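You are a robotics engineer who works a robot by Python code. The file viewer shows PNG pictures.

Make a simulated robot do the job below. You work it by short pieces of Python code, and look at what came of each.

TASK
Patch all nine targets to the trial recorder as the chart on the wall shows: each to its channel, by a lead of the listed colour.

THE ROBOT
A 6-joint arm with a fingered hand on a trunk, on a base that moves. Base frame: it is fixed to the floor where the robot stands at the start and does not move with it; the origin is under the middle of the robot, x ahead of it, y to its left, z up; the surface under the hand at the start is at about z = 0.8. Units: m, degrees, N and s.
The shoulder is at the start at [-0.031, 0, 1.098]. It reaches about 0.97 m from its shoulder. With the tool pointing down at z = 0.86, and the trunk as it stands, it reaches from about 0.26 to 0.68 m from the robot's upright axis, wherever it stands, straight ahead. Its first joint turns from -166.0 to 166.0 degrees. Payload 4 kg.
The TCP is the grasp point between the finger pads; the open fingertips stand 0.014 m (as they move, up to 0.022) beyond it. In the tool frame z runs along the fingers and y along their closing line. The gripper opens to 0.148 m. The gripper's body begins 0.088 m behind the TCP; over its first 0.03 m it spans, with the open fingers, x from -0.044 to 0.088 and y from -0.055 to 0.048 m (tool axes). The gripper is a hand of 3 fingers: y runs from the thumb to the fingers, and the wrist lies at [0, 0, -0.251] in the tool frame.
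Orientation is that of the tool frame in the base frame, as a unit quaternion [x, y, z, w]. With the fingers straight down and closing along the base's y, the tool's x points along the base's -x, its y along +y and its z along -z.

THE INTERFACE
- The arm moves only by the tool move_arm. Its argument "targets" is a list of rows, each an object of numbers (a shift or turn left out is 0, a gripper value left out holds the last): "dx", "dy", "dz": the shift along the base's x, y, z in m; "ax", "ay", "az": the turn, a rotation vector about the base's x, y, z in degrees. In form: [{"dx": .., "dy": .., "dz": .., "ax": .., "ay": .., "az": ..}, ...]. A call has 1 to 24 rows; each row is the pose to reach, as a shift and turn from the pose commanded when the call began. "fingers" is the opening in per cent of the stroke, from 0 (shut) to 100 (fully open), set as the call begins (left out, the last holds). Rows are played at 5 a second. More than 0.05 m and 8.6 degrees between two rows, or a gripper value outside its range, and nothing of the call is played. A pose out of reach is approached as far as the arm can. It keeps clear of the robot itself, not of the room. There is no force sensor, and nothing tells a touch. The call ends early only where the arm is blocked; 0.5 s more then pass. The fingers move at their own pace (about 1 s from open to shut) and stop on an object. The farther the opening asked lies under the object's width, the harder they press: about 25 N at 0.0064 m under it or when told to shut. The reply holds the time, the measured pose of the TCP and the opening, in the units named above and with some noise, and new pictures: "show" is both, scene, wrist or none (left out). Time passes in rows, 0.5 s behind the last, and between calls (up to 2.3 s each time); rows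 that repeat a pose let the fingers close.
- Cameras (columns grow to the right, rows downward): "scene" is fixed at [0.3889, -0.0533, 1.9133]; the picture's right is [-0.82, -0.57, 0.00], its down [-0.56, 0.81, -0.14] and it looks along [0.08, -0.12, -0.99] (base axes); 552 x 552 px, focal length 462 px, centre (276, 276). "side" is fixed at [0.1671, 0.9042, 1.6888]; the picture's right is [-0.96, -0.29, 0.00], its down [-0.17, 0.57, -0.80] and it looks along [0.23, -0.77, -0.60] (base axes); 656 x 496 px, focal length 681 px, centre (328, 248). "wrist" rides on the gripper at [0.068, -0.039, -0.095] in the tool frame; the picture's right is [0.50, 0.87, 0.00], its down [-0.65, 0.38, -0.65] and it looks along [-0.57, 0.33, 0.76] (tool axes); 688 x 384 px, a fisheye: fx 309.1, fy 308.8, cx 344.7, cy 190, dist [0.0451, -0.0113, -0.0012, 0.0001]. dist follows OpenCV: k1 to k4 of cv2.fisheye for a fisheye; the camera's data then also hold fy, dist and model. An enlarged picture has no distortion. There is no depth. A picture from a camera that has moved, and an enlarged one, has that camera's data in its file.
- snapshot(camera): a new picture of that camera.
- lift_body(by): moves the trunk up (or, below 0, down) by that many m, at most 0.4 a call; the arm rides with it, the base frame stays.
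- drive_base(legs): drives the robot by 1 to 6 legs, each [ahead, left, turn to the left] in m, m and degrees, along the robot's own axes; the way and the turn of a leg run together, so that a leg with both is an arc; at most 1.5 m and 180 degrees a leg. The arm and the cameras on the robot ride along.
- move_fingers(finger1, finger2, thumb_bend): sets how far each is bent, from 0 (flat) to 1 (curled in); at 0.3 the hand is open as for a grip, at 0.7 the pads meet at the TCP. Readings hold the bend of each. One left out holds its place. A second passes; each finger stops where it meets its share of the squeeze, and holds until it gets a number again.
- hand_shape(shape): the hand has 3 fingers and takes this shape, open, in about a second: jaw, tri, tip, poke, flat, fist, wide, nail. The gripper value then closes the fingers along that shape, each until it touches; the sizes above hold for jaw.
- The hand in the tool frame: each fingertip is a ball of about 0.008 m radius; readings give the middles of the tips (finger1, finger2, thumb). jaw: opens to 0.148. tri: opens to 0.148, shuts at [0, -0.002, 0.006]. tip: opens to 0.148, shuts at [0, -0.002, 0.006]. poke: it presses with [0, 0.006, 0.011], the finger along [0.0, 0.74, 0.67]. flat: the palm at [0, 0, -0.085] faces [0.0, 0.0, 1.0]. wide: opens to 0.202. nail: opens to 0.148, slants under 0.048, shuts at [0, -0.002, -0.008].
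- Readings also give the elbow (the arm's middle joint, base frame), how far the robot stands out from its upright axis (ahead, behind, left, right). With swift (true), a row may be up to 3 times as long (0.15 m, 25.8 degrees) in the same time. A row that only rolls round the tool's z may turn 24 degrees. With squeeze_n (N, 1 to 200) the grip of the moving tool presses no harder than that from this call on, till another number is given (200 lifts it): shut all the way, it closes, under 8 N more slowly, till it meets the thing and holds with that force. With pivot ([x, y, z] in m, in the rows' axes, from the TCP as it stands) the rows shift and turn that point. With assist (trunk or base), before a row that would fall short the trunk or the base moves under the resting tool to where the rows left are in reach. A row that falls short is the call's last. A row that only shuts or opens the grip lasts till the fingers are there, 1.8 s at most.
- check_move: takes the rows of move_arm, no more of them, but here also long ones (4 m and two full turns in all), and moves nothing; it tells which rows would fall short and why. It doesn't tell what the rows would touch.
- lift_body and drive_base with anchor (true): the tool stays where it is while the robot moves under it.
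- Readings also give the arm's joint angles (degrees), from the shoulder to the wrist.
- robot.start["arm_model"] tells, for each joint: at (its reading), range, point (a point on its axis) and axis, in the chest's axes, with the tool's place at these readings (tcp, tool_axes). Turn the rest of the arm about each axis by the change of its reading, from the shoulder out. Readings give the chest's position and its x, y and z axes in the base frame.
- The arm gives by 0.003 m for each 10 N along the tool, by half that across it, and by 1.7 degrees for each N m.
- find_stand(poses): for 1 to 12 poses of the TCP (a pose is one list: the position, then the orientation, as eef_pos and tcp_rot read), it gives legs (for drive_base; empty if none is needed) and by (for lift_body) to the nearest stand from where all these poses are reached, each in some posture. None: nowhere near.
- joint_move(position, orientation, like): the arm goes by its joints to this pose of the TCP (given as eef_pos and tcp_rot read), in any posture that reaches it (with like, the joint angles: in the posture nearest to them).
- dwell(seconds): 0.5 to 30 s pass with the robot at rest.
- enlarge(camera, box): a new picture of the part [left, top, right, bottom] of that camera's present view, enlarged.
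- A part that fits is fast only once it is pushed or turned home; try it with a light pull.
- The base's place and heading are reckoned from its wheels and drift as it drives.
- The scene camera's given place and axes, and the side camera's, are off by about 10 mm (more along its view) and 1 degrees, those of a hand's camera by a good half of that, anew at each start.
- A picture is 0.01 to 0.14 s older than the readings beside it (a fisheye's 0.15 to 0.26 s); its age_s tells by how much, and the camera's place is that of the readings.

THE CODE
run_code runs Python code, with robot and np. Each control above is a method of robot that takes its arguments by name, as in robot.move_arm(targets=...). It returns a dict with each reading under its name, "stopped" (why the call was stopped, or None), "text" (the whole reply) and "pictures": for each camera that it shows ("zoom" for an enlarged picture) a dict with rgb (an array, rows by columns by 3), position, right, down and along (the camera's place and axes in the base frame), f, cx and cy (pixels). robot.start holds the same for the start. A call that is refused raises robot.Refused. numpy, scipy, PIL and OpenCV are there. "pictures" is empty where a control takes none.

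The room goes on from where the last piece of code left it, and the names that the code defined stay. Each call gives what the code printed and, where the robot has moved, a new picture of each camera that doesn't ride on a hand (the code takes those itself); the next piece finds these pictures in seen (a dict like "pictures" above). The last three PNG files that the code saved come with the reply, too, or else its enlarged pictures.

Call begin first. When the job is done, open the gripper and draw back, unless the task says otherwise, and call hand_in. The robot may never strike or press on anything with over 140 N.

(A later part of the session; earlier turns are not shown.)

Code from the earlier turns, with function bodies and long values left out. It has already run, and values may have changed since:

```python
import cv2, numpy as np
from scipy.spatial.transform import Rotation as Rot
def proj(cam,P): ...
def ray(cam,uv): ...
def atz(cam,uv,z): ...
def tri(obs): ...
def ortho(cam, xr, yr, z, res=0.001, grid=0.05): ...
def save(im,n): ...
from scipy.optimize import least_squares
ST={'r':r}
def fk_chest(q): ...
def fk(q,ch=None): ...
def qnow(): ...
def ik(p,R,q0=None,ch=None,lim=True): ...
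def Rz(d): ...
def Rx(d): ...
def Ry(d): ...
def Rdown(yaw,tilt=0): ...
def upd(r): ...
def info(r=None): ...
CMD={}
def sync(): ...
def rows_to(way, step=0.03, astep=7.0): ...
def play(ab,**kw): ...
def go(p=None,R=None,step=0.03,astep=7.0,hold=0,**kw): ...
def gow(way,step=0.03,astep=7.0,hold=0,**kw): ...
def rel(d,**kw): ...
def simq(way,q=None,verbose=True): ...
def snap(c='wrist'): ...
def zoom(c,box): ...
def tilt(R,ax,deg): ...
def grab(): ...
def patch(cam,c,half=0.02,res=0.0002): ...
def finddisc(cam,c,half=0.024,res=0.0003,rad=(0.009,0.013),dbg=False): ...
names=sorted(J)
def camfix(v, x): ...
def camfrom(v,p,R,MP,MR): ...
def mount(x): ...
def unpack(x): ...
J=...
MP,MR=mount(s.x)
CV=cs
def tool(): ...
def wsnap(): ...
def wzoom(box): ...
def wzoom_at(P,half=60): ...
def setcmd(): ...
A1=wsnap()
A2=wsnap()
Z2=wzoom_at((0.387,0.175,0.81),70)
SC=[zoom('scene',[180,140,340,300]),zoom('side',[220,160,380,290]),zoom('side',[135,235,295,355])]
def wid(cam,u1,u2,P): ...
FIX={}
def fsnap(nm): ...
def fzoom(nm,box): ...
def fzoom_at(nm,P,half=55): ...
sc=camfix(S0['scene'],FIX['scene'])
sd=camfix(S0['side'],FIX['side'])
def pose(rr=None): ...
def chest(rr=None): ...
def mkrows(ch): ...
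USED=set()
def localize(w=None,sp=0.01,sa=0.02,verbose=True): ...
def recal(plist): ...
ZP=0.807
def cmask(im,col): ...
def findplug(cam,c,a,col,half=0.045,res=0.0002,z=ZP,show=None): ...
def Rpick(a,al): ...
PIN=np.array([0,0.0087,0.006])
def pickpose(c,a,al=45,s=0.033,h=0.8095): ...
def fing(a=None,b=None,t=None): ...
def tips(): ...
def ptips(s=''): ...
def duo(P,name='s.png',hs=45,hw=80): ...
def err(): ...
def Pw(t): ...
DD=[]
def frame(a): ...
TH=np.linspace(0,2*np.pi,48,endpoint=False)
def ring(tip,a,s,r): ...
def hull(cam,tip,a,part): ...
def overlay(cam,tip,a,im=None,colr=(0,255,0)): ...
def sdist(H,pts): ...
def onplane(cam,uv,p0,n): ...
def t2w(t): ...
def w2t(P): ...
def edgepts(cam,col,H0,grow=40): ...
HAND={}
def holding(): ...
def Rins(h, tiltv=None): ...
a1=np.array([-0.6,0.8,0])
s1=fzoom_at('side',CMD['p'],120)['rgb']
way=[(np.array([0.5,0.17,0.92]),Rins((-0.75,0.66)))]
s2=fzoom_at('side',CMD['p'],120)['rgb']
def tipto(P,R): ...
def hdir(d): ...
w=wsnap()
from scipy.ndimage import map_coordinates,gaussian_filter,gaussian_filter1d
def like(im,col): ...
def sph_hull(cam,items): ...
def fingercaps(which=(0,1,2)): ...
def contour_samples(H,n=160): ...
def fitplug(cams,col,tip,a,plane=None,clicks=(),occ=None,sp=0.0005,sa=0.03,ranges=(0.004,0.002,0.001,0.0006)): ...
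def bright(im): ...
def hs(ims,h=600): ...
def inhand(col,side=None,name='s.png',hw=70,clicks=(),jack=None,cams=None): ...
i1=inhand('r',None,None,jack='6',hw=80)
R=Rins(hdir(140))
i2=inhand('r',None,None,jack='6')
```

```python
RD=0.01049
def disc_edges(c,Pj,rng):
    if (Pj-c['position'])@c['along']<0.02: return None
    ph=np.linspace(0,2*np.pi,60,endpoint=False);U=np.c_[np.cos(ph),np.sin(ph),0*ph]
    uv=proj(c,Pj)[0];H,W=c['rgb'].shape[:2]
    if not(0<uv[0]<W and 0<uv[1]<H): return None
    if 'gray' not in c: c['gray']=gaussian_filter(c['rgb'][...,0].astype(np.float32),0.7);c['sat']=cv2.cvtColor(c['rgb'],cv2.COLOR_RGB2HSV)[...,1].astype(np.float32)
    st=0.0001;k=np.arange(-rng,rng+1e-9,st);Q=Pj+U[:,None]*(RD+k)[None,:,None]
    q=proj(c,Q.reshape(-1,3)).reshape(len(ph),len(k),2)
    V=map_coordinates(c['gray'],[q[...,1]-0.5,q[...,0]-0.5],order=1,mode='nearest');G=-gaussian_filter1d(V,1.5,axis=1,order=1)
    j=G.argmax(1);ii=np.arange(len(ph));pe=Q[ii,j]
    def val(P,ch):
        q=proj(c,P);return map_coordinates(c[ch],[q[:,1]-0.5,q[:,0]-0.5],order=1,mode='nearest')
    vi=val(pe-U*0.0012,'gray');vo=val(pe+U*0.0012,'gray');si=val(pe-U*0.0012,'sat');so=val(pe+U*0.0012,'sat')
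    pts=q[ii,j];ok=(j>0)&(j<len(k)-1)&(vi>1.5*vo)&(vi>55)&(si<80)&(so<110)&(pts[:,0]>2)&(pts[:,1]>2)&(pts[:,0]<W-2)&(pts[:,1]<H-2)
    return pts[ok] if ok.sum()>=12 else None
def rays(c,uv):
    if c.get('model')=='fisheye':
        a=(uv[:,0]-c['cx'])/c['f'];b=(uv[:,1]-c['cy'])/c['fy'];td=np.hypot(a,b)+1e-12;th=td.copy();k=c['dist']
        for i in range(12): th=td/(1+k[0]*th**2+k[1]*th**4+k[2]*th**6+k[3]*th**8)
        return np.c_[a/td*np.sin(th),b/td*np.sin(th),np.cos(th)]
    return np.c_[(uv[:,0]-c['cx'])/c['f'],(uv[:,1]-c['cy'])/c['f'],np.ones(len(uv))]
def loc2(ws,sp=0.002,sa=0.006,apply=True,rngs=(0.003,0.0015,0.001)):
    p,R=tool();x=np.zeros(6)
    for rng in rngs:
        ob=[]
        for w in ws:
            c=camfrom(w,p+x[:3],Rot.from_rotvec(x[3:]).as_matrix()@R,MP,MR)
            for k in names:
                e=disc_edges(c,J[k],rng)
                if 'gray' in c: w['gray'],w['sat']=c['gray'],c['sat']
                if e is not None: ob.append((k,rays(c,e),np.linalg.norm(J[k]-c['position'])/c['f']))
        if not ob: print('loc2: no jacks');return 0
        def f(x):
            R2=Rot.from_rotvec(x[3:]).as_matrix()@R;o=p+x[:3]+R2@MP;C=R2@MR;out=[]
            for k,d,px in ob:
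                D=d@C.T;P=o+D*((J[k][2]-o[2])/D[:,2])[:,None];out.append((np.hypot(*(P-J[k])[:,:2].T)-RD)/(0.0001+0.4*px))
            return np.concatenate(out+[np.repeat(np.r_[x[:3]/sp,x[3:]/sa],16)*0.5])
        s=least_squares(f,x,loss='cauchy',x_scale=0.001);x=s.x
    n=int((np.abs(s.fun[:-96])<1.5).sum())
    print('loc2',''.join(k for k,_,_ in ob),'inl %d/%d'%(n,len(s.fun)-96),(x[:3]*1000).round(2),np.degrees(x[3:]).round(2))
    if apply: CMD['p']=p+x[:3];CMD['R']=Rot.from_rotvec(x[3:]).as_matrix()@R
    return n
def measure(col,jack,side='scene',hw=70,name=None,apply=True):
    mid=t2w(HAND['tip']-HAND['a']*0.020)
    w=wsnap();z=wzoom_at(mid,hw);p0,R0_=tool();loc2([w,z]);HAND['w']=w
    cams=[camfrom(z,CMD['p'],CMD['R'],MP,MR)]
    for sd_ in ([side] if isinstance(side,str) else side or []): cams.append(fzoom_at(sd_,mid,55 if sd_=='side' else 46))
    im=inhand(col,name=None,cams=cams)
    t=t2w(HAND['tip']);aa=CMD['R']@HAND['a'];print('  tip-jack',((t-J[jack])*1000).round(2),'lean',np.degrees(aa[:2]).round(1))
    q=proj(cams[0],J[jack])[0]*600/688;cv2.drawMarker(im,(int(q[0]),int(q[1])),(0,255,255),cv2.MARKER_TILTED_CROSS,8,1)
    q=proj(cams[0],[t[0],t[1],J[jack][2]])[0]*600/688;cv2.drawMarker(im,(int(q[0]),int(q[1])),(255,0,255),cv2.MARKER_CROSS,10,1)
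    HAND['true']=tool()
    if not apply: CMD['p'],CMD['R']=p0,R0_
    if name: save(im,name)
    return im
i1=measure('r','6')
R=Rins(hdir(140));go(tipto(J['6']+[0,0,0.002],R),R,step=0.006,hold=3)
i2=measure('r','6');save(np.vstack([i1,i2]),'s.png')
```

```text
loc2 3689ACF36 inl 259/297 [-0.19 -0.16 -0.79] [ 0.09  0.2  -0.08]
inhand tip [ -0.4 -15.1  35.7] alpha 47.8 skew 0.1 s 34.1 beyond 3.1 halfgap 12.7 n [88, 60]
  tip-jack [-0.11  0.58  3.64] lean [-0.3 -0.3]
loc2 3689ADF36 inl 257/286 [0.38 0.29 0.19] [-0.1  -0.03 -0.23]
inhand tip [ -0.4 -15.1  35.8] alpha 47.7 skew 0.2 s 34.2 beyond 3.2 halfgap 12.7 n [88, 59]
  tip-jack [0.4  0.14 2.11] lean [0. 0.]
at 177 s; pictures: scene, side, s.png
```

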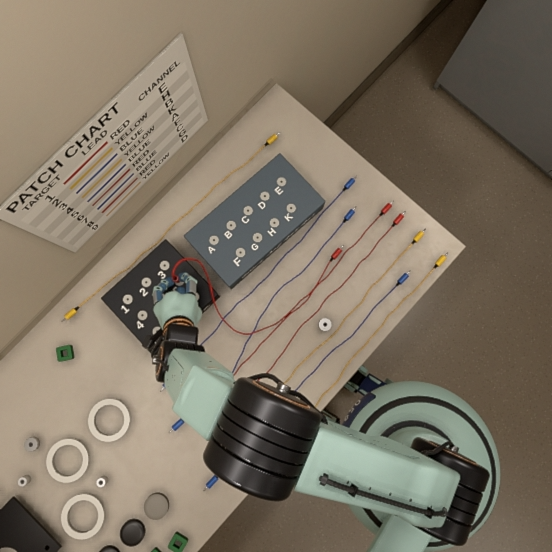

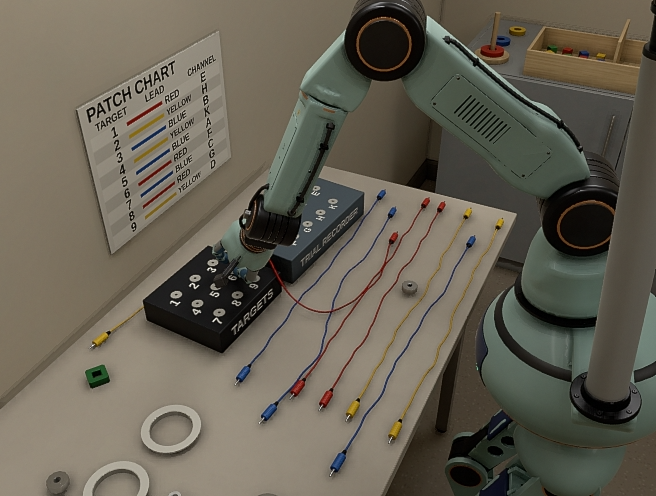

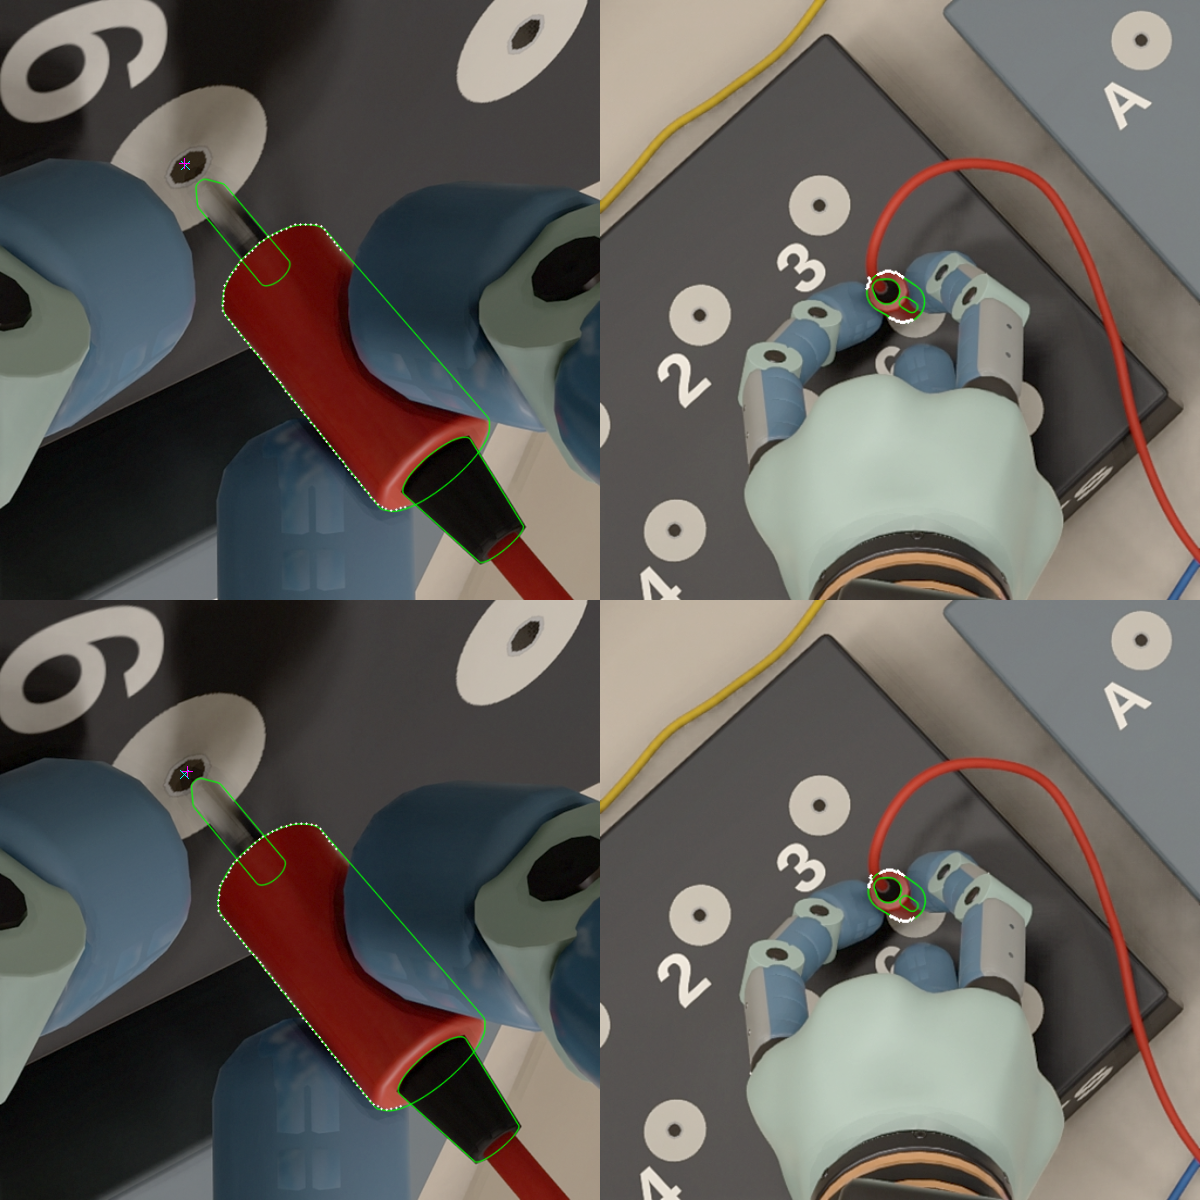

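```python
ims=[]
for d in [0.002,0.006,0.010]:
    go(tipto(J['6']+[0,0,-d],R),R,step=0.002,hold=2) if d==0.002 else rel((0,0,-0.004),step=0.002,hold=2)
    ptips();im=measure('r','6',apply=False);ims.append(im[:,:600])
    t=HAND['true'][0]+HAND['true'][1]@HAND['tip']
    if t[2]-J['6'][2]>-d+0.002: print('lagging');break
save(np.hstack(ims),'s.png')
```

```text
[0.66, 0.66, 0.64] [[12.2, 4.6, 8.1], [-13.1, 6.4, 8.6], [0.2, -22.3, 8.6]]
loc2 3568DF36 inl 263/283 [-0.16 -0.19  0.27] [ 0.08 -0.13  0.25]
inhand tip [ -0.4 -15.1  35.8] alpha 47.7 skew 0.2 s 34.2 beyond 3.2 halfgap 12.7 n [88, 60]
  tip-jack [-0.05 -0.11 -1.7 ] lean [0.1 0.1]
 [0.66, 0.65, 0.64] [[12.2, 5.2, 8.7], [-13.1, 6.4, 8.6], [0.2, -22.3, 8.6]]
loc2 3568DF36 inl 260/281 [-0.48 -0.24  1.2 ] [ 0.03 -0.27  0.25]
inhand tip [ -0.1 -14.2  35.4] alpha 47.7 skew 0.5 s 33.2 beyond 3.2 halfgap 12.7 n [86, 49]
  tip-jack [ 0.21 -0.2  -3.78] lean [0.5 0.3]
lagging
at 179 s; pictures: scene, side, s.png
```

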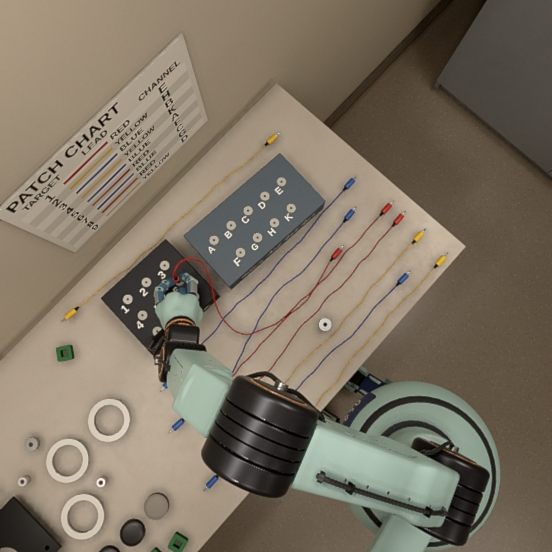

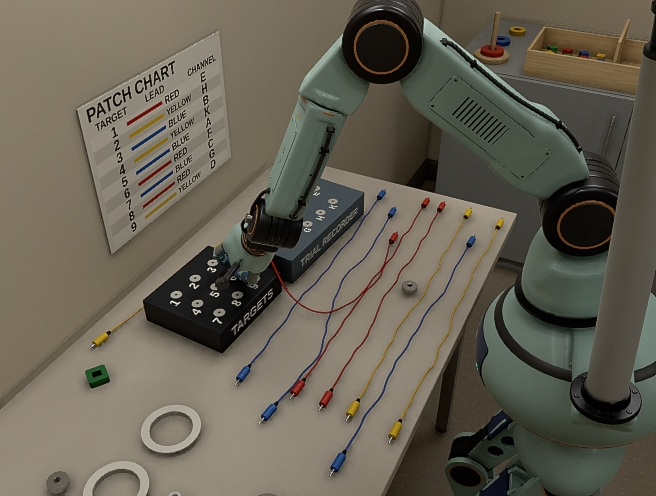

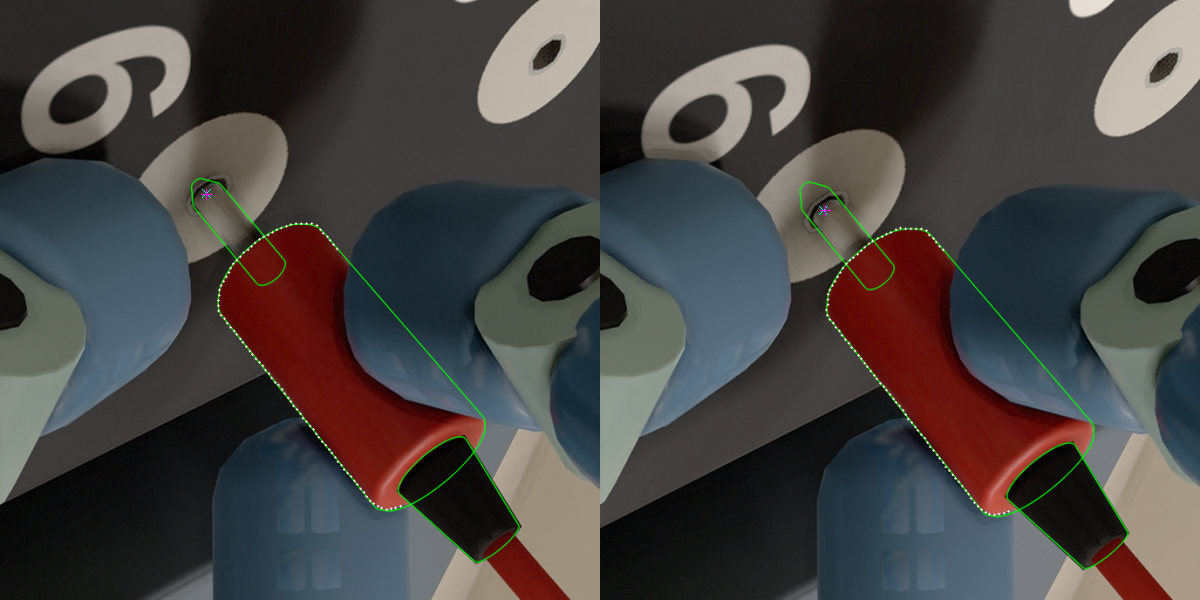

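```python
ims=[]
def depth(k):
    t=HAND['true'][0]+HAND['true'][1]@HAND['tip'];return J[k][2]-t[2]
for i in range(4):
    d0=depth('6');rel((0,0,-0.003),step=0.0015,hold=2)
    ptips();im=measure('r','6',apply=False);ims.append(im[:,:600])
    if depth('6')-d0<0.0005 and i>0: print('stuck');break
save(hs(ims,420),'s.png')
```

```text
[0.66, 0.65, 0.64] [[12.2, 5.2, 8.7], [-12.1, 7.0, 8.9], [0.2, -22.3, 8.6]]
loc2 3568DF36 inl 251/280 [-0.46 -0.41  1.79] [ 0.08 -0.34  0.27]
inhand tip [ -0.1 -13.3  34.3] alpha 45.5 skew 0.5 s 31.8 beyond 4.1 halfgap 12.2 n [85, 53]
  tip-jack [ 0.22 -0.34 -4.81] lean [-1.2  1.7]
 [0.66, 0.65, 0.67] [[12.2, 5.2, 8.7], [-12.1, 7.0, 8.9], [0.0, -12.0, 4.2]]
loc2 358E36 inl 194/221 [-0.66 -0.48  1.68] [ 0.14 -0.45  0.26]
inhand tip [  0.1 -12.9  33.8] alpha 45.3 skew 0.7 s 31.1 beyond 4.1 halfgap 12.2 n [47, 52]
  tip-jack [ 0.2  -0.17 -7.23] lean [-1.1  2.1]
 [0.66, 0.66, 0.67] [[12.2, 5.2, 8.7], [-11.4, 6.6, 8.0], [-0.1, -13.2, 5.9]]
loc2 2358EF36 inl 246/267 [-0.92 -0.14  1.64] [-0.02 -0.29  0.23]
inhand tip [  0.3 -10.5  31.9] alpha 44.7 skew 0.6 s 28.2 beyond 5.2 halfgap 11.8 n [59, 62]
  tip-jack [ 0.28 -0.06 -7.27] lean [-1.8  2.3]
stuck
at 182 s; pictures: scene, side, s.png
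```

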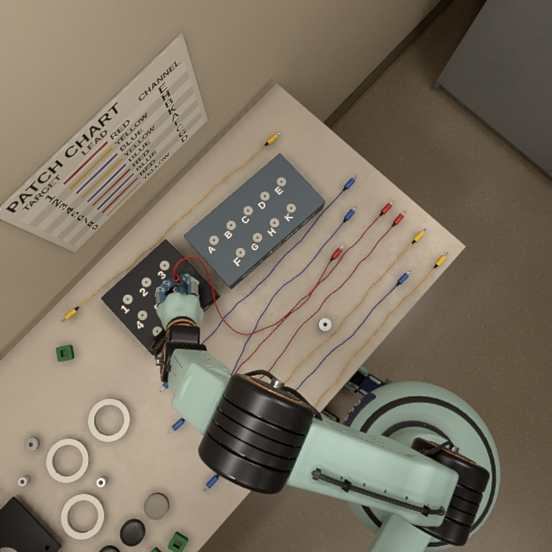

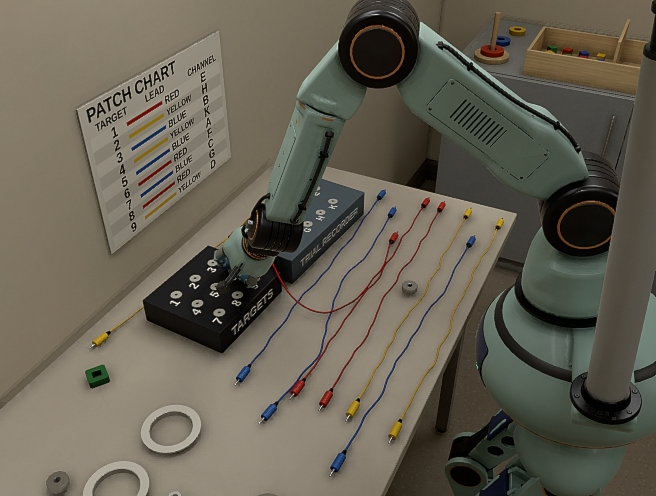

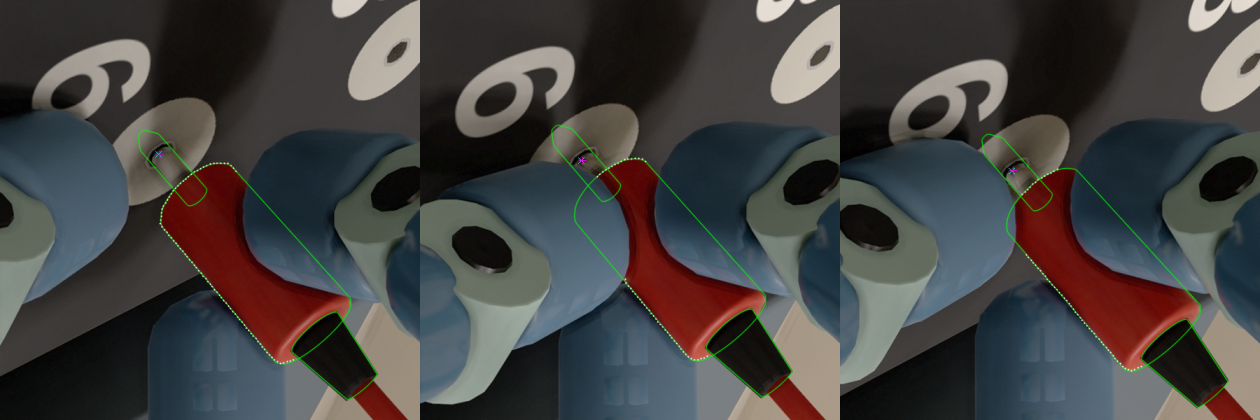

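```python
def standing(col,k,d0,side='scene',name=None,hw=80,apply=True):
    # fit a plug that stands in jack k
    tip=J[k]-[0,0,d0];mid=tip+[0,0,0.025];p0,R0_=tool()
    w=wsnap();z=wzoom_at(mid,hw);loc2([w,z]);HAND['w']=w
    cams=[camfrom(z,CMD['p'],CMD['R'],MP,MR)]
    for sd_ in ([side] if isinstance(side,str) else side or []): cams.append(fzoom_at(sd_,mid,55 if sd_=='side' else 46))
    occ=[]
    for c in cams:
        o=[]
        for cp in fingercaps():
            if np.linalg.norm(t2w(cp[0])-c['position'])<np.linalg.norm(mid-c['position'])+0.003:
                o.append(sph_hull(c,[(t2w(cp[0]),0.0098),(t2w(cp[0]+(cp[1]-cp[0])*0.3),0.0115),(t2w(cp[1]),0.0115)]))
        occ.append(o)
    t,aa,ims=fitplug(cams,col,tip,np.array([0,0,-1.]),occ=occ,plane=(J[k],CMD['R'][:,0]-CMD['R'][2,0]*np.array([0,0,1.])),sp=0.001,sa=0.05)
    d=J[k][2]-t[2];print('standing',k,'depth %.2f'%(d*1000),'tip off',((t-J[k])[:2]*1000).round(2),'lean',np.degrees(aa[:2]).round(1),HAND['npts'])
    HAND['true']=tool()
    if not apply: CMD['p'],CMD['R']=p0,R0_
    im=hs(ims)
    if name: save(im,name)
    return d,t,aa,im
rel((0,0,0.002),hold=1)
fing(0.6,0.6);ptips()
rel((0,0,0.006),step=0.003,hold=3);ptips()
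d,t,aa,i1=standing('r','6',0.007)
PUSH=np.array([0,0.0064,0.006])
R=CMD['R']
go(t-aa*0.051-R@PUSH,R,step=0.005,hold=2)
fing(0.675,0.675);ptips()
d,t,aa,i2=standing('r','6',d);save(np.vstack([i1,i2]),'s.png')
```

```text
[0.6, 0.6, 0.67] [[23.3, 11.1, 6.2], [-22.8, 13.2, 6.1], [-0.1, -13.7, 5.8]]
 [0.6, 0.6, 0.67] [[23.3, 13.1, 6.4], [-22.8, 13.2, 6.1], [-0.1, -13.7, 5.8]]
loc2 3568F36 inl 266/281 [ 0.21 -0.74  0.45] [ 0.02 -0.05  0.15]
standing 6 depth 7.16 tip off [ 0.38 -0.07] lean [-0.7  1.1] [90, 144]
 [0.67, 0.66, 0.67] [[12.5, 6.3, 5.5], [-12.3, 7.1, 6.0], [-0.1, -13.7, 5.8]]
loc2 3689AF36 inl 307/319 [-0.5   0.11 -0.55] [-0.06  0.03  0.03]
standing 6 depth 7.49 tip off [ 0.44 -0.93] lean [-0.8  0. ] [77, 18]
at 186 s; pictures: scene, side, s.png
```

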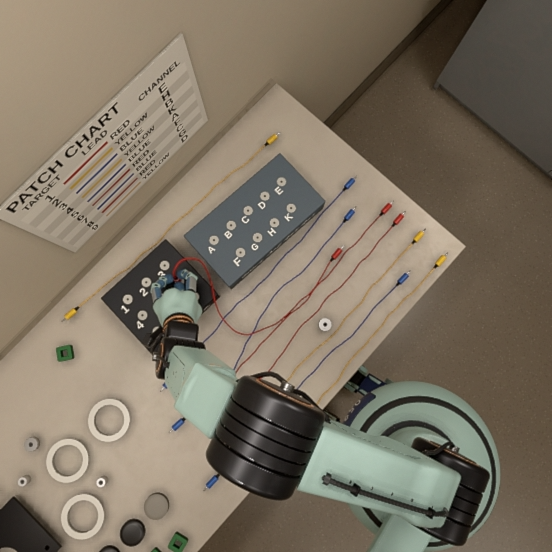

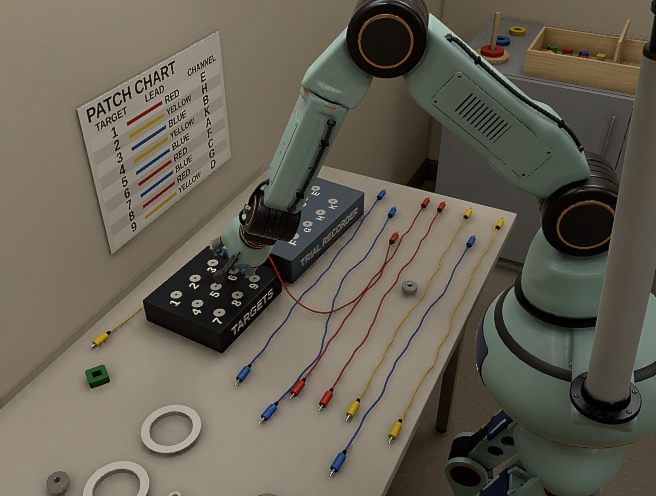

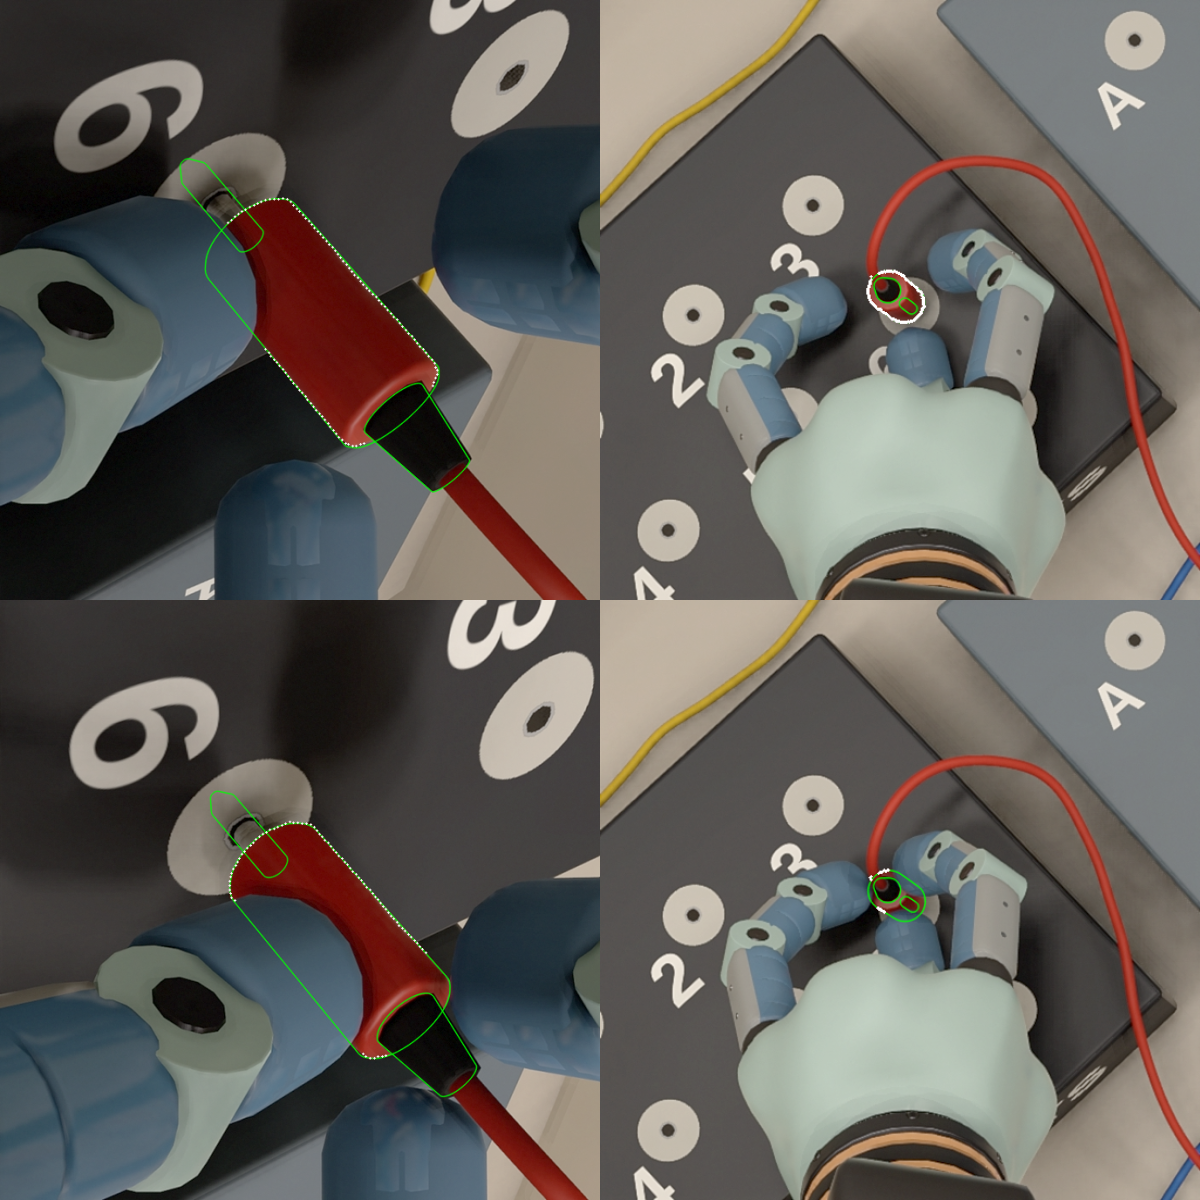

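```python
fing(0.69,0.69,0.645);ptips()
ims=[]
for i in range(5):
    rel((0,0,-0.003),step=0.0015,hold=2);ptips()
    d,t,aa,im=standing('r','6',d,apply=False);ims.append(im[:,:600])
    if d>0.0135 or np.linalg.norm(HAND['true'][0]-CMD['p'])>0.006: break
save(hs(ims[-3:],460),'s.png')
```

```text
[0.69, 0.69, 0.64] [[8.5, 3.4, 5.5], [-10.1, 4.3, 5.7], [-0.1, -19.1, 6.1]]
 [0.69, 0.69, 0.64] [[8.7, 5.4, 5.5], [-9.2, 4.7, 5.7], [-0.1, -19.1, 6.1]]
loc2 368936 inl 231/250 [-0.38  0.26  1.9 ] [ 0.13 -0.01 -0.16]
standing 6 depth 7.68 tip off [-0.06  0.26] lean [1.6 0.9] [71, 13]
 [0.67, 0.68, 0.64] [[10.2, 5.6, 8.4], [-8.9, 6.4, 6.9], [-0.1, -19.1, 6.1]]
loc2 3689ABF36 inl 267/290 [0.33 0.5  2.38] [-0.03 -0.17  0.01]
standing 6 depth 8.32 tip off [ 0.06 -0.3 ] lean [-1.4 -2.2] [60, 16]
 [0.68, 0.68, 0.64] [[9.1, 6.0, 6.1], [-9.6, 6.1, 5.8], [-0.1, -19.1, 6.1]]
loc2 3689BF36 inl 236/268 [1.07 0.13 2.66] [-0.06 -0.32  0.05]
standing 6 depth 8.76 tip off [ 0.04 -0.06] lean [0.2 1.3] [60, 15]
 [0.69, 0.69, 0.64] [[9.7, 3.3, 5.9], [-8.8, 3.1, 5.8], [-0.1, -19.1, 6.1]]
loc2 38CF36 inl 215/232 [0.44 0.19 4.06] [-0.01 -0.41 -0.02]
standing 6 depth 13.29 tip off [ 0.67 -1.76] lean [ 1.9 -5.1] [59, 15]
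 [0.67, 0.67, 0.64] [[9.6, 7.7, 7.3], [-9.9, 8.1, 7.6], [-0.1, -19.1, 6.1]]
loc2 3568ABF36 inl 264/278 [-0.45  1.41  3.17] [-0.06 -0.27  0.05]
standing 6 depth 13.88 tip off [ 0.21 -0.28] lean [-0.3 -0.2] [66, 38]
at 193 s; pictures: scene, side, s.png
```

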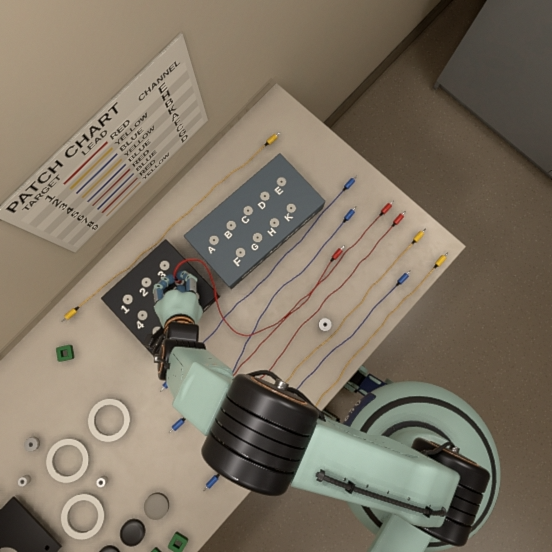

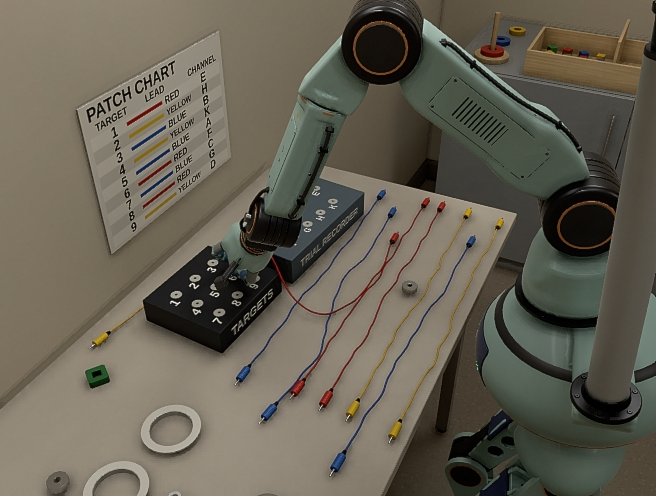

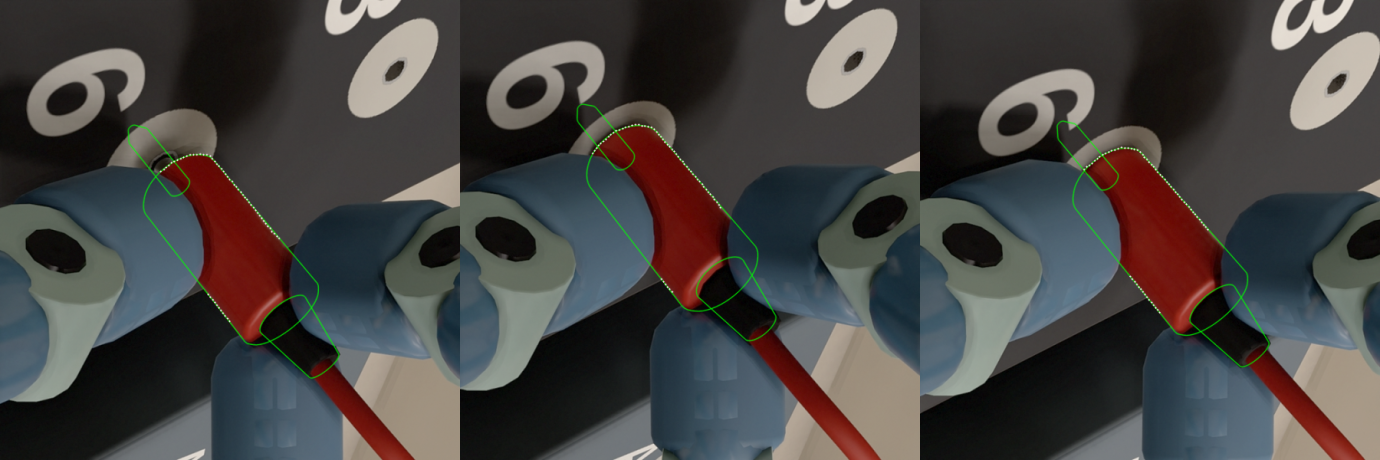

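```python
rel((0,0,-0.001),hold=2);ptips()
rel((0,0,0.007),step=0.003,hold=1)
fing(0.6,0.6,0.62);ptips()
h=hdir(140)
rel(h*0.012+[0,0,0.006],step=0.005,hold=3)
d,t,aa,im=standing('r','6',0.014,name='s.png');USED.add('6')
rel(h*0.06+[0,0,0.06],step=0.015,hold=1)
rel(h*0.05+[0,0,0.04],step=0.03,hold=2)
save(wsnap()['rgb'],'w.png')
```

```text
[0.68, 0.69, 0.64] [[11.4, 4.3, 5.3], [-8.3, 3.6, 5.5], [-0.1, -19.1, 6.1]]
 [0.6, 0.6, 0.62] [[23.1, 11.7, 6.1], [-23.0, 11.2, 5.9], [-0.2, -22.9, 6.5]]
loc2 35689F36 inl 300/319 [ 0.67 -0.06  0.37] [ 0.05 -0.04  0.  ]
standing 6 depth 13.66 tip off [ 0.45 -0.34] lean [ 1.4 -1.3] [136, 110]
at 200 s; pictures: scene, side, s.png, w.png
```

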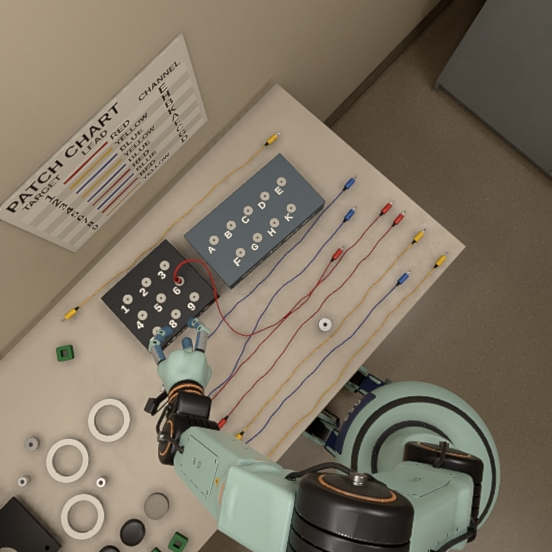

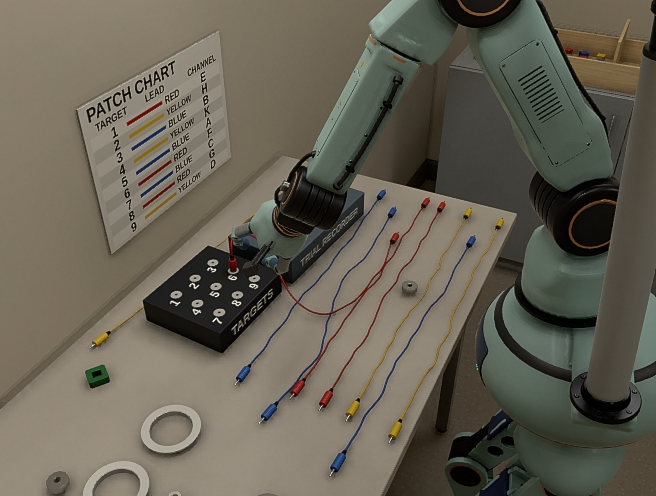

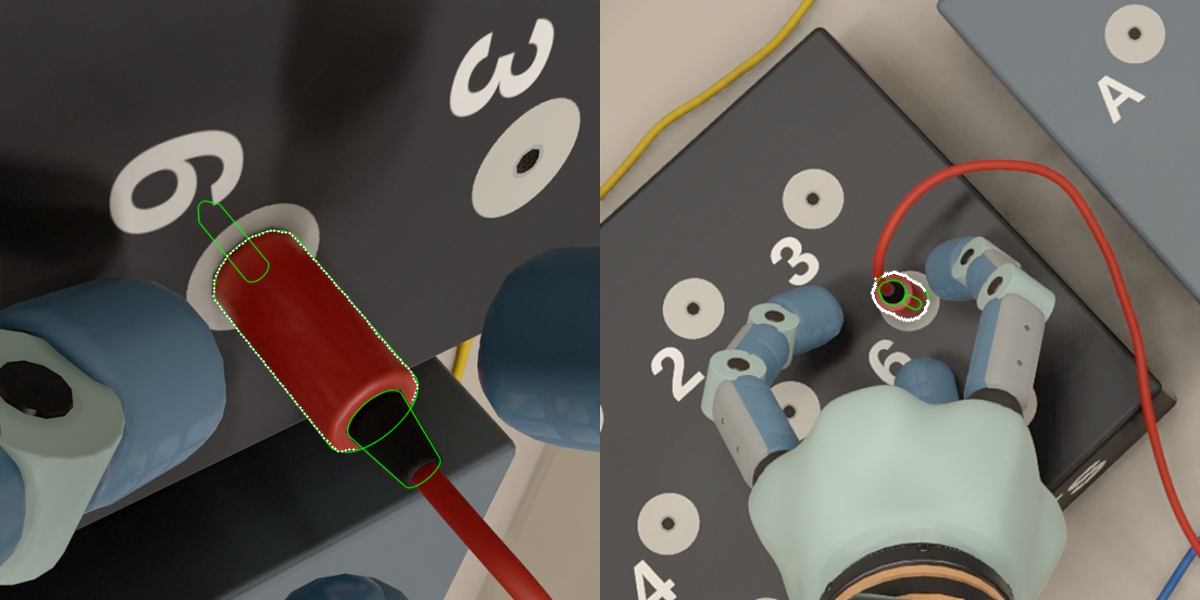

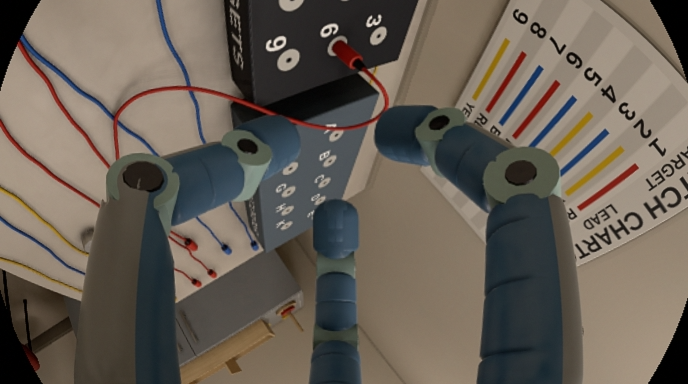

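```python
a_=ortho(CV[0],(0.44,0.80),(-0.48,0.16),J['1'][2],0.0005,0.05);b_=ortho(CV[0],(0.44,0.80),(-0.48,0.16),J['A'][2],0.0005,0.05)
a2=ortho(CV[4],(0.54,0.80),(-0.15,0.16),J['1'][2],0.0005,0.05)
eT=(J['1']-J['3']);eT/=np.linalg.norm(eT);eR=(J['A']-J['E']);eR/=np.linalg.norm(eR)
def boxpoly(c,e,l,r_,f,b):
    n=np.array([e[1],-e[0],0]);return np.array([c+e*l-n*f,c+e*l+n*b,c-e*r_+n*b,c-e*r_-n*f])
BT=boxpoly(J['5'],eT,0.098,0.098,0.092,0.092);BR=boxpoly(J['C'],eR,0.152,0.152,0.117,0.052)
im=ortho(sc,(0.44,0.92),(-0.62,0.3),0.8538,0.0007,0.05)
def drawpoly(im,cam,B,col=(0,255,0)): cv2.polylines(im,[np.round(proj(cam,B)*8-4).astype(np.int32)],True,col,1,cv2.LINE_AA,3)
z=camfix(SC[0],FIX['scene']);i1=z['rgb'].copy();drawpoly(i1,z,BR);drawpoly(i1,z,BT)
z=camfix(SC[2],FIX['side']);i2=z['rgb'].copy();drawpoly(i2,z,BR);drawpoly(i2,z,BT)
save(hs([i1,i2]),'s.png')
z=fzoom_at('side',J['6']+[0,0,0.03],55);save(bright(z['rgb']),'s2.png')
print('wall/chart corners',tri([(sc,(181,34)),(sd,(219,31))]),tri([(sc,(208,149)),(sd,(230,160))]),tri([(sc,(76,251)),(sd,(110,254))]))
print('table corners',atz(sc,(276,83),0.8),atz(sc,(465,244),0.8),atz(sc,(0,357),0.8))
```

```text
wall/chart corners (array([ 0.7864, -0.3847,  1.2009]), [0.0013429901538422743, 0.0013429901538421806]) (array([ 0.7451, -0.3176,  0.9339]), [0.010224516779309863, 0.010224516779309618]) (array([0.8594, 0.0251, 0.8967]), [0.0017720339703276016, 0.0017720339703277755])
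table corners [ 0.7381 -0.5998  0.8   ] [ 0.1231 -0.5005  0.8   ] [0.9003 0.3312 0.8   ]
at 200 s; pictures: s.png, s2.png
```

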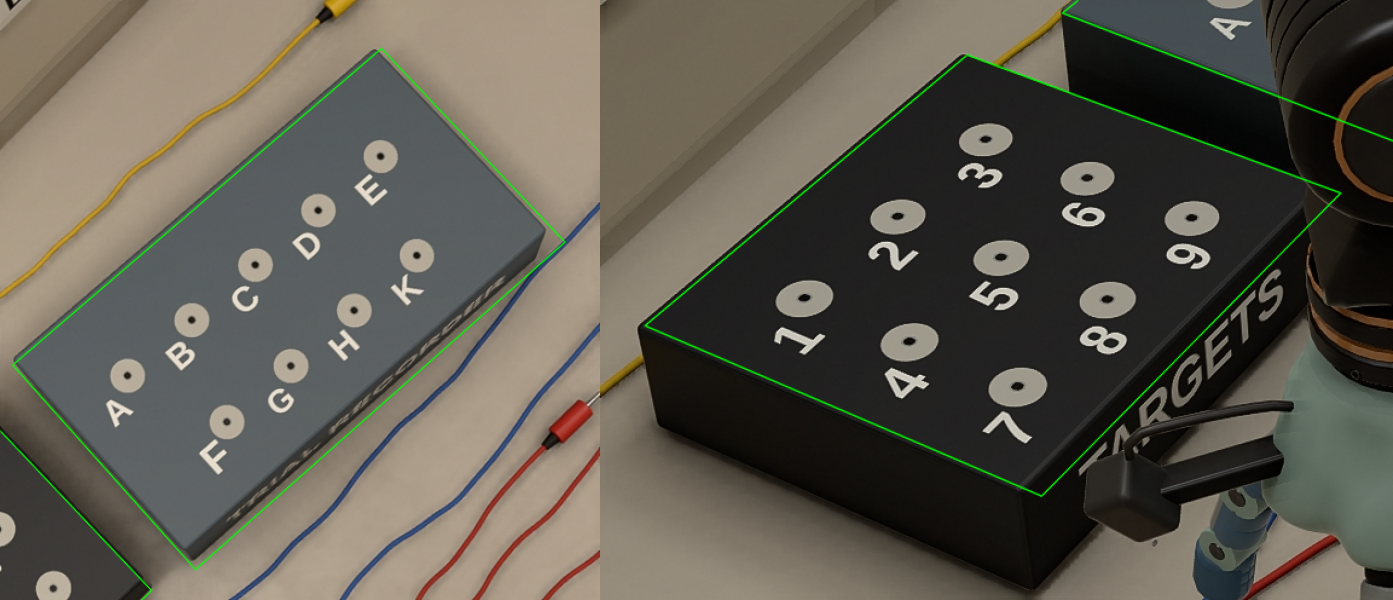

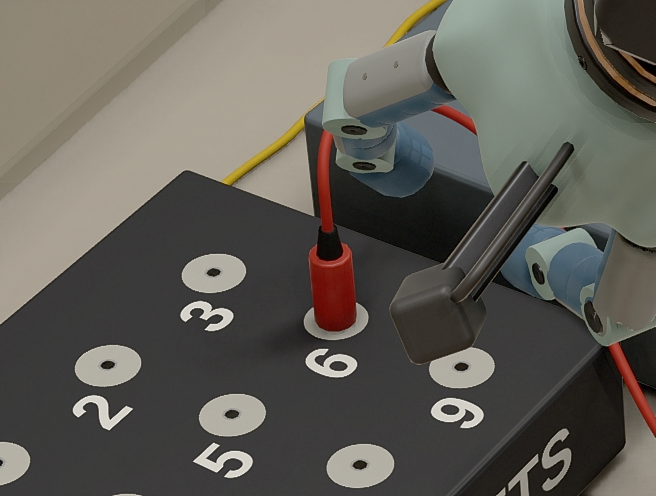

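```python
BOX=[(J['5'],eT,0.101,0.099,0.086,0.093),(J['C'],eR,0.153,0.151,0.108,0.055)]
WP=np.array([0.852,0.025,0]);WN=np.array([-0.985,0.172,0])
def handspheres(b12=0.62,bt=0.62):
    rr=lambda b:np.interp(b,[0.3,0.45,0.55,0.6,0.65,0.7],[0.081,0.054,0.036,0.027,0.017,0.008])
    S=[]
    for i,(u,r) in enumerate(zip([[0.866,0.5,0],[-0.866,0.5,0],[0,-1,0]],[rr(b12),rr(b12),rr(bt)])):
        u=np.array(u,float);rd=np.interp(r,[0.008,0.02,0.054,0.081],[0.020,0.030,0.057,0.078]);rm=np.interp(r,[0.008,0.02,0.054,0.081],[0.042,0.050,0.068,0.067]);zm=np.interp(r,[0.008,0.054],[-0.037,-0.047])
        P=[u*r+[0,0,0.006],u*rd+[0,0,-0.014],u*rm+[0,0,zm],u*0.038+[0,0,-0.085]];n=['f1','f2','th'][i]
        S+=[(n+'tip',P[0],0.009),(n+'a',(P[0]+P[1])/2,0.0105),(n+'dist',P[1],0.0105),(n+'b',(P[1]+P[2])/2,0.0105),(n+'mid',P[2],0.0125),(n+'c',(2*P[2]+P[3])/3,0.011),(n+'d',(P[2]+2*P[3])/3,0.011),(n+'base',u*0.033+[0,0,-0.097],0.018)]
    S+=[('palm',np.array([0,0,-0.118]),0.038),('wr1',np.array([0,0,-0.155]),0.034),('wr2',np.array([0,0,-0.19]),0.038),('wr3',np.array([0,0,-0.251]),0.065),('cam',np.array([0.076,-0.044,-0.106]),0.022),('camarm',np.array([0.048,-0.028,-0.115]),0.012)]
    return S
GEAR=np.array([0.305,-0.148,0.806])
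def clear(p,R,b12=0.62,bt=0.62,skip=(),table=False,n=3,extra=()):
    out=[]
    for nm,t,r in handspheres(b12,bt):
        P=p+R@t
        for bi,(c,e,l,r_,f,b) in enumerate(BOX):
            nn=np.array([e[1],-e[0],0]);u=(P-c)@e;v=(P-c)@nn;d=np.array([max(u-l,-r_-u),max(v-b,-f-v),P[2]-c[2]])
            out.append(((np.linalg.norm(np.maximum(d,0))+min(d.max(),0))-r,nm,'box%d'%bi))
        out.append(((P-WP)@WN-r,nm,'wall'));out.append((np.linalg.norm(P-GEAR)-0.016-r,nm,'gear'))
        if table: out.append((P[2]-0.8-r,nm,'table'))
        for k in USED:
            if k in skip: continue
            d=P-J[k];hr=np.hypot(d[0],d[1])
            out.append((np.hypot(max(hr-0.007,0),max(d[2]-0.028,0))-r,nm,'plug'+k));out.append((np.hypot(max(hr-0.003,0),max(d[2]-0.055,0))-r,nm,'neck'+k))
        for en,ec,er in extra: out.append((np.linalg.norm(P-np.array(ec))-er-r,nm,en))
    out.sort(key=lambda x:x[0]);return [(round(d*1000,1),a,b) for d,a,b in out[:n]]
def lying(cam,c,a,col,name=None):
    f=findplug(cam,c,a,col)
    if f is None: return None
    c,a=f;t,aa,ims=fitplug([cam],col,c+a*0.028,a,plane=(np.array([0,0,ZP]),np.array([0,0,1.])),sp=0.001,sa=0.03,ranges=(0.0015,0.0007))
    c2=t-aa*0.028;print('  fit',c2,'dir %.1f'%np.degrees(np.arctan2(aa[1],aa[0])),'pitch %.1f'%np.degrees(np.arcsin(aa[2])),HAND['npts'])
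    if name: save(ims[0],name)
    return c2,aa,ims[0]
def rot2(a,d): return Rz(d)@np.array([a[0],a[1],0.])/np.hypot(a[0],a[1])
def hover(c,a,col,al=50,yo=0,hz=0.03,via=(),name='o.png',b=0.45):
    c=np.array([c[0],c[1],ZP]);p,R=pickpose(c,rot2(a,yo),al=al,s=0.035,h=0.808)
    way=list(via)+[(p+[0,0,max(0.08,hz)],R),(p+[0,0,hz],R)]
    wv,qs=simq(way+[(p,R)]);print('clear hover',clear(p+[0,0,hz],R,b,0.45),'down',clear(p,R,0.62,0.45))
    if wv>1: raise RuntimeError('unreachable')
    if abs(ST['r']['bend'][0]-b)>0.03 or abs(ST['r']['bend'][2]-0.45)>0.03: fing(b,b,0.45)
    gow(way,hold=4)
    z=wzoom_at(c,85);f=lying(z,c,a,col,name)
    if f is None: save(z['rgb'],name);raise RuntimeError('no plug')
    return f[0],f[1]
def pinch(c,a,col,al=50,yo=0,sq=25,h=0.808,s=0.035,lift=0.02,name='s.png'):
    c=np.array([c[0],c[1],ZP]);a=rot2(a,0);R=Rpick(rot2(a,yo),al);P=c-a*(s-0.028);P[2]=h;p=P-R@PIN
    print('clear',clear(p,R,0.62,0.45))
    fing(0.62,0.62)
    gow([(p+[0,0,0.02],R)],step=0.015,squeeze_n=sq);go(p+[0,0,0.003],R,step=0.006,hold=1)
    fing(0.64,0.64);go(p,R,hold=2);ptips('down')
    fing(0.7,0.7);fing(0.7,0.7);ptips('shut')
    HAND['tip']=w2t(P*[1,1,0]+[0,0,ZP]+rot2(a,yo*0.6)*s);HAND['a']=R.T@rot2(a,yo*0.6)
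    rel((0,0,lift),step=0.005,hold=3);fing(t=0.62);ptips('up')
    if not holding(): print('NOT HOLDING');save(wsnap()['rgb'],name);return False
    inhand(col,None,name);return True
c,a=findplug(sc,(0.54,0.165),(0.1,1),'b')
for yo in [0,-10,-20]:
  for al in [45,50]:
    p,R=pickpose(c,rot2(a,yo),al=al,s=0.035,h=0.808);print(yo,al,clear(p,R,0.62,0.45))
for hd in [80,90,100,110]:
    R=Rins(hdir(hd));p=tipto(J['3']-[0,0,0.011],R);print(hd,clear(p,R,0.65,0.68,n=6),ik(p+[0,0,0.04],R,[-10,50,70,-50,60,120]))
```

```text
plug not found
Traceback (most recent call last):
  File "code38", line 58, in <module>
    c,a=findplug(sc,(0.54,0.165),(0.1,1),'b')
    ^^^
TypeError: cannot unpack non-iterable NoneType object
at 200 s; pictures: none, as the robot has not moved
```

```python
def hsvat(cam,P):
    uv=proj(cam,P)[0].astype(int);return cv2.cvtColor(cam['rgb'],cv2.COLOR_RGB2HSV)[uv[1],uv[0]],cam['rgb'][uv[1],uv[0]]
print(hsvat(sc,(0.538,0.163,0.807)),hsvat(sc,(0.465,0.226,0.807)),hsvat(A1,(0.465,0.23,0.807)),hsvat(sd,(0.465,0.226,0.807)),hsvat(sc,(0.335,0.183,0.807)),hsvat(A2,(0.335,0.183,0.807)))
for cam in [Z2,A1,DD[0][0],DD[0][1]]:
    h=cv2.cvtColor(cam['rgb'],cv2.COLOR_RGB2HSV).reshape(-1,3);m=(h[:,0]>95)&(h[:,0]<125)&(h[:,1]>60)&(h[:,2]>30)
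    H2,_,_=np.histogram2d(h[m,0],h[m,1],bins=[[95,100,103,105,107,109,111,113,116,125],[60,100,130,150,165,180,200,220,256]]);print(H2.astype(int))
```

```text
(array([110, 122, 167], dtype=uint8), array([ 87, 115, 167], dtype=uint8)) (array([109, 126, 164], dtype=uint8), array([ 83, 113, 164], dtype=uint8)) (array([108, 176, 116], dtype=uint8), array([ 36,  67, 116], dtype=uint8)) (array([109, 138, 142], dtype=uint8), array([ 65,  94, 142], dtype=uint8)) (array([ 22, 186, 211], dtype=uint8), array([211, 168,  57], dtype=uint8)) (array([ 22, 226, 169], dtype=uint8), array([169, 129,  19], dtype=uint8))
[[   0    0    0    0    0    0    0    0]
 [   0    0    0    0    0    0    0    0]
 [   0    0    0    0    0    0    0    0]
 [   0    0    0    0    1    6    0    0]
 [   0    1    3  188 1345 1175  308    1]
 [  21   43   27  105  232  133  370   51]
 [  28    0    0    0    0    2   80   55]
 [   5    2    3    1    3    0    9    6]
 [  10    3    0    0    0    0    0    0]]
[[2430  217   38    0    0    0    0    0]
 [8492 7660 1709   67    4    0    0    0]
 [2442 1832  118   20    1    0    0    0]
 [ 101   11    2    0    0    0    0    0]
 [   1    3    0   45  178  148   30    0]
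 [  50  206  414  447  256  173   75   10]
 [ 199  108   92   60   38   21   24    8]
 [  87   30   26   16   17    6    5    4]
 [  36   13   13    5   11    4    0    0]]
[[  662   105     4     1     0     0     0     0]
 [ 4838 15473  1274    63    12     3     0     0]
 [ 6747 10768   595    84     8     2     0     0]
 [   63    28    11     0     0     0     0     0]
 [    5    11    22   110   707  2927   402    25]
 [   28   431   894   815   666   165   195   100]
 [  108    96    42    62    28    10    47    14]
 [   66     6     1     0     0     0     0     0]
 [    1     0     0     0     0     0     0     0]]
[[ 2262   778    20     1     0     0     0     0]
 [15913 18975  3005   348    17     0     0     0]
 [23613 36388  1342   204    12     1     0     0]
 [ 2638  2034   105     3     0     0     0     0]
 [  753   409     1     0   350   305     0     0]
 [  412   105     3     6   482   303     5     0]
 [  275    36     9     8    17    71     5     0]
 [  256    26    14     6     7     6     0     0]
 [  154     3     0     0     0     0     0     0]]
at 200 s; pictures: none, as the robot has not moved
```

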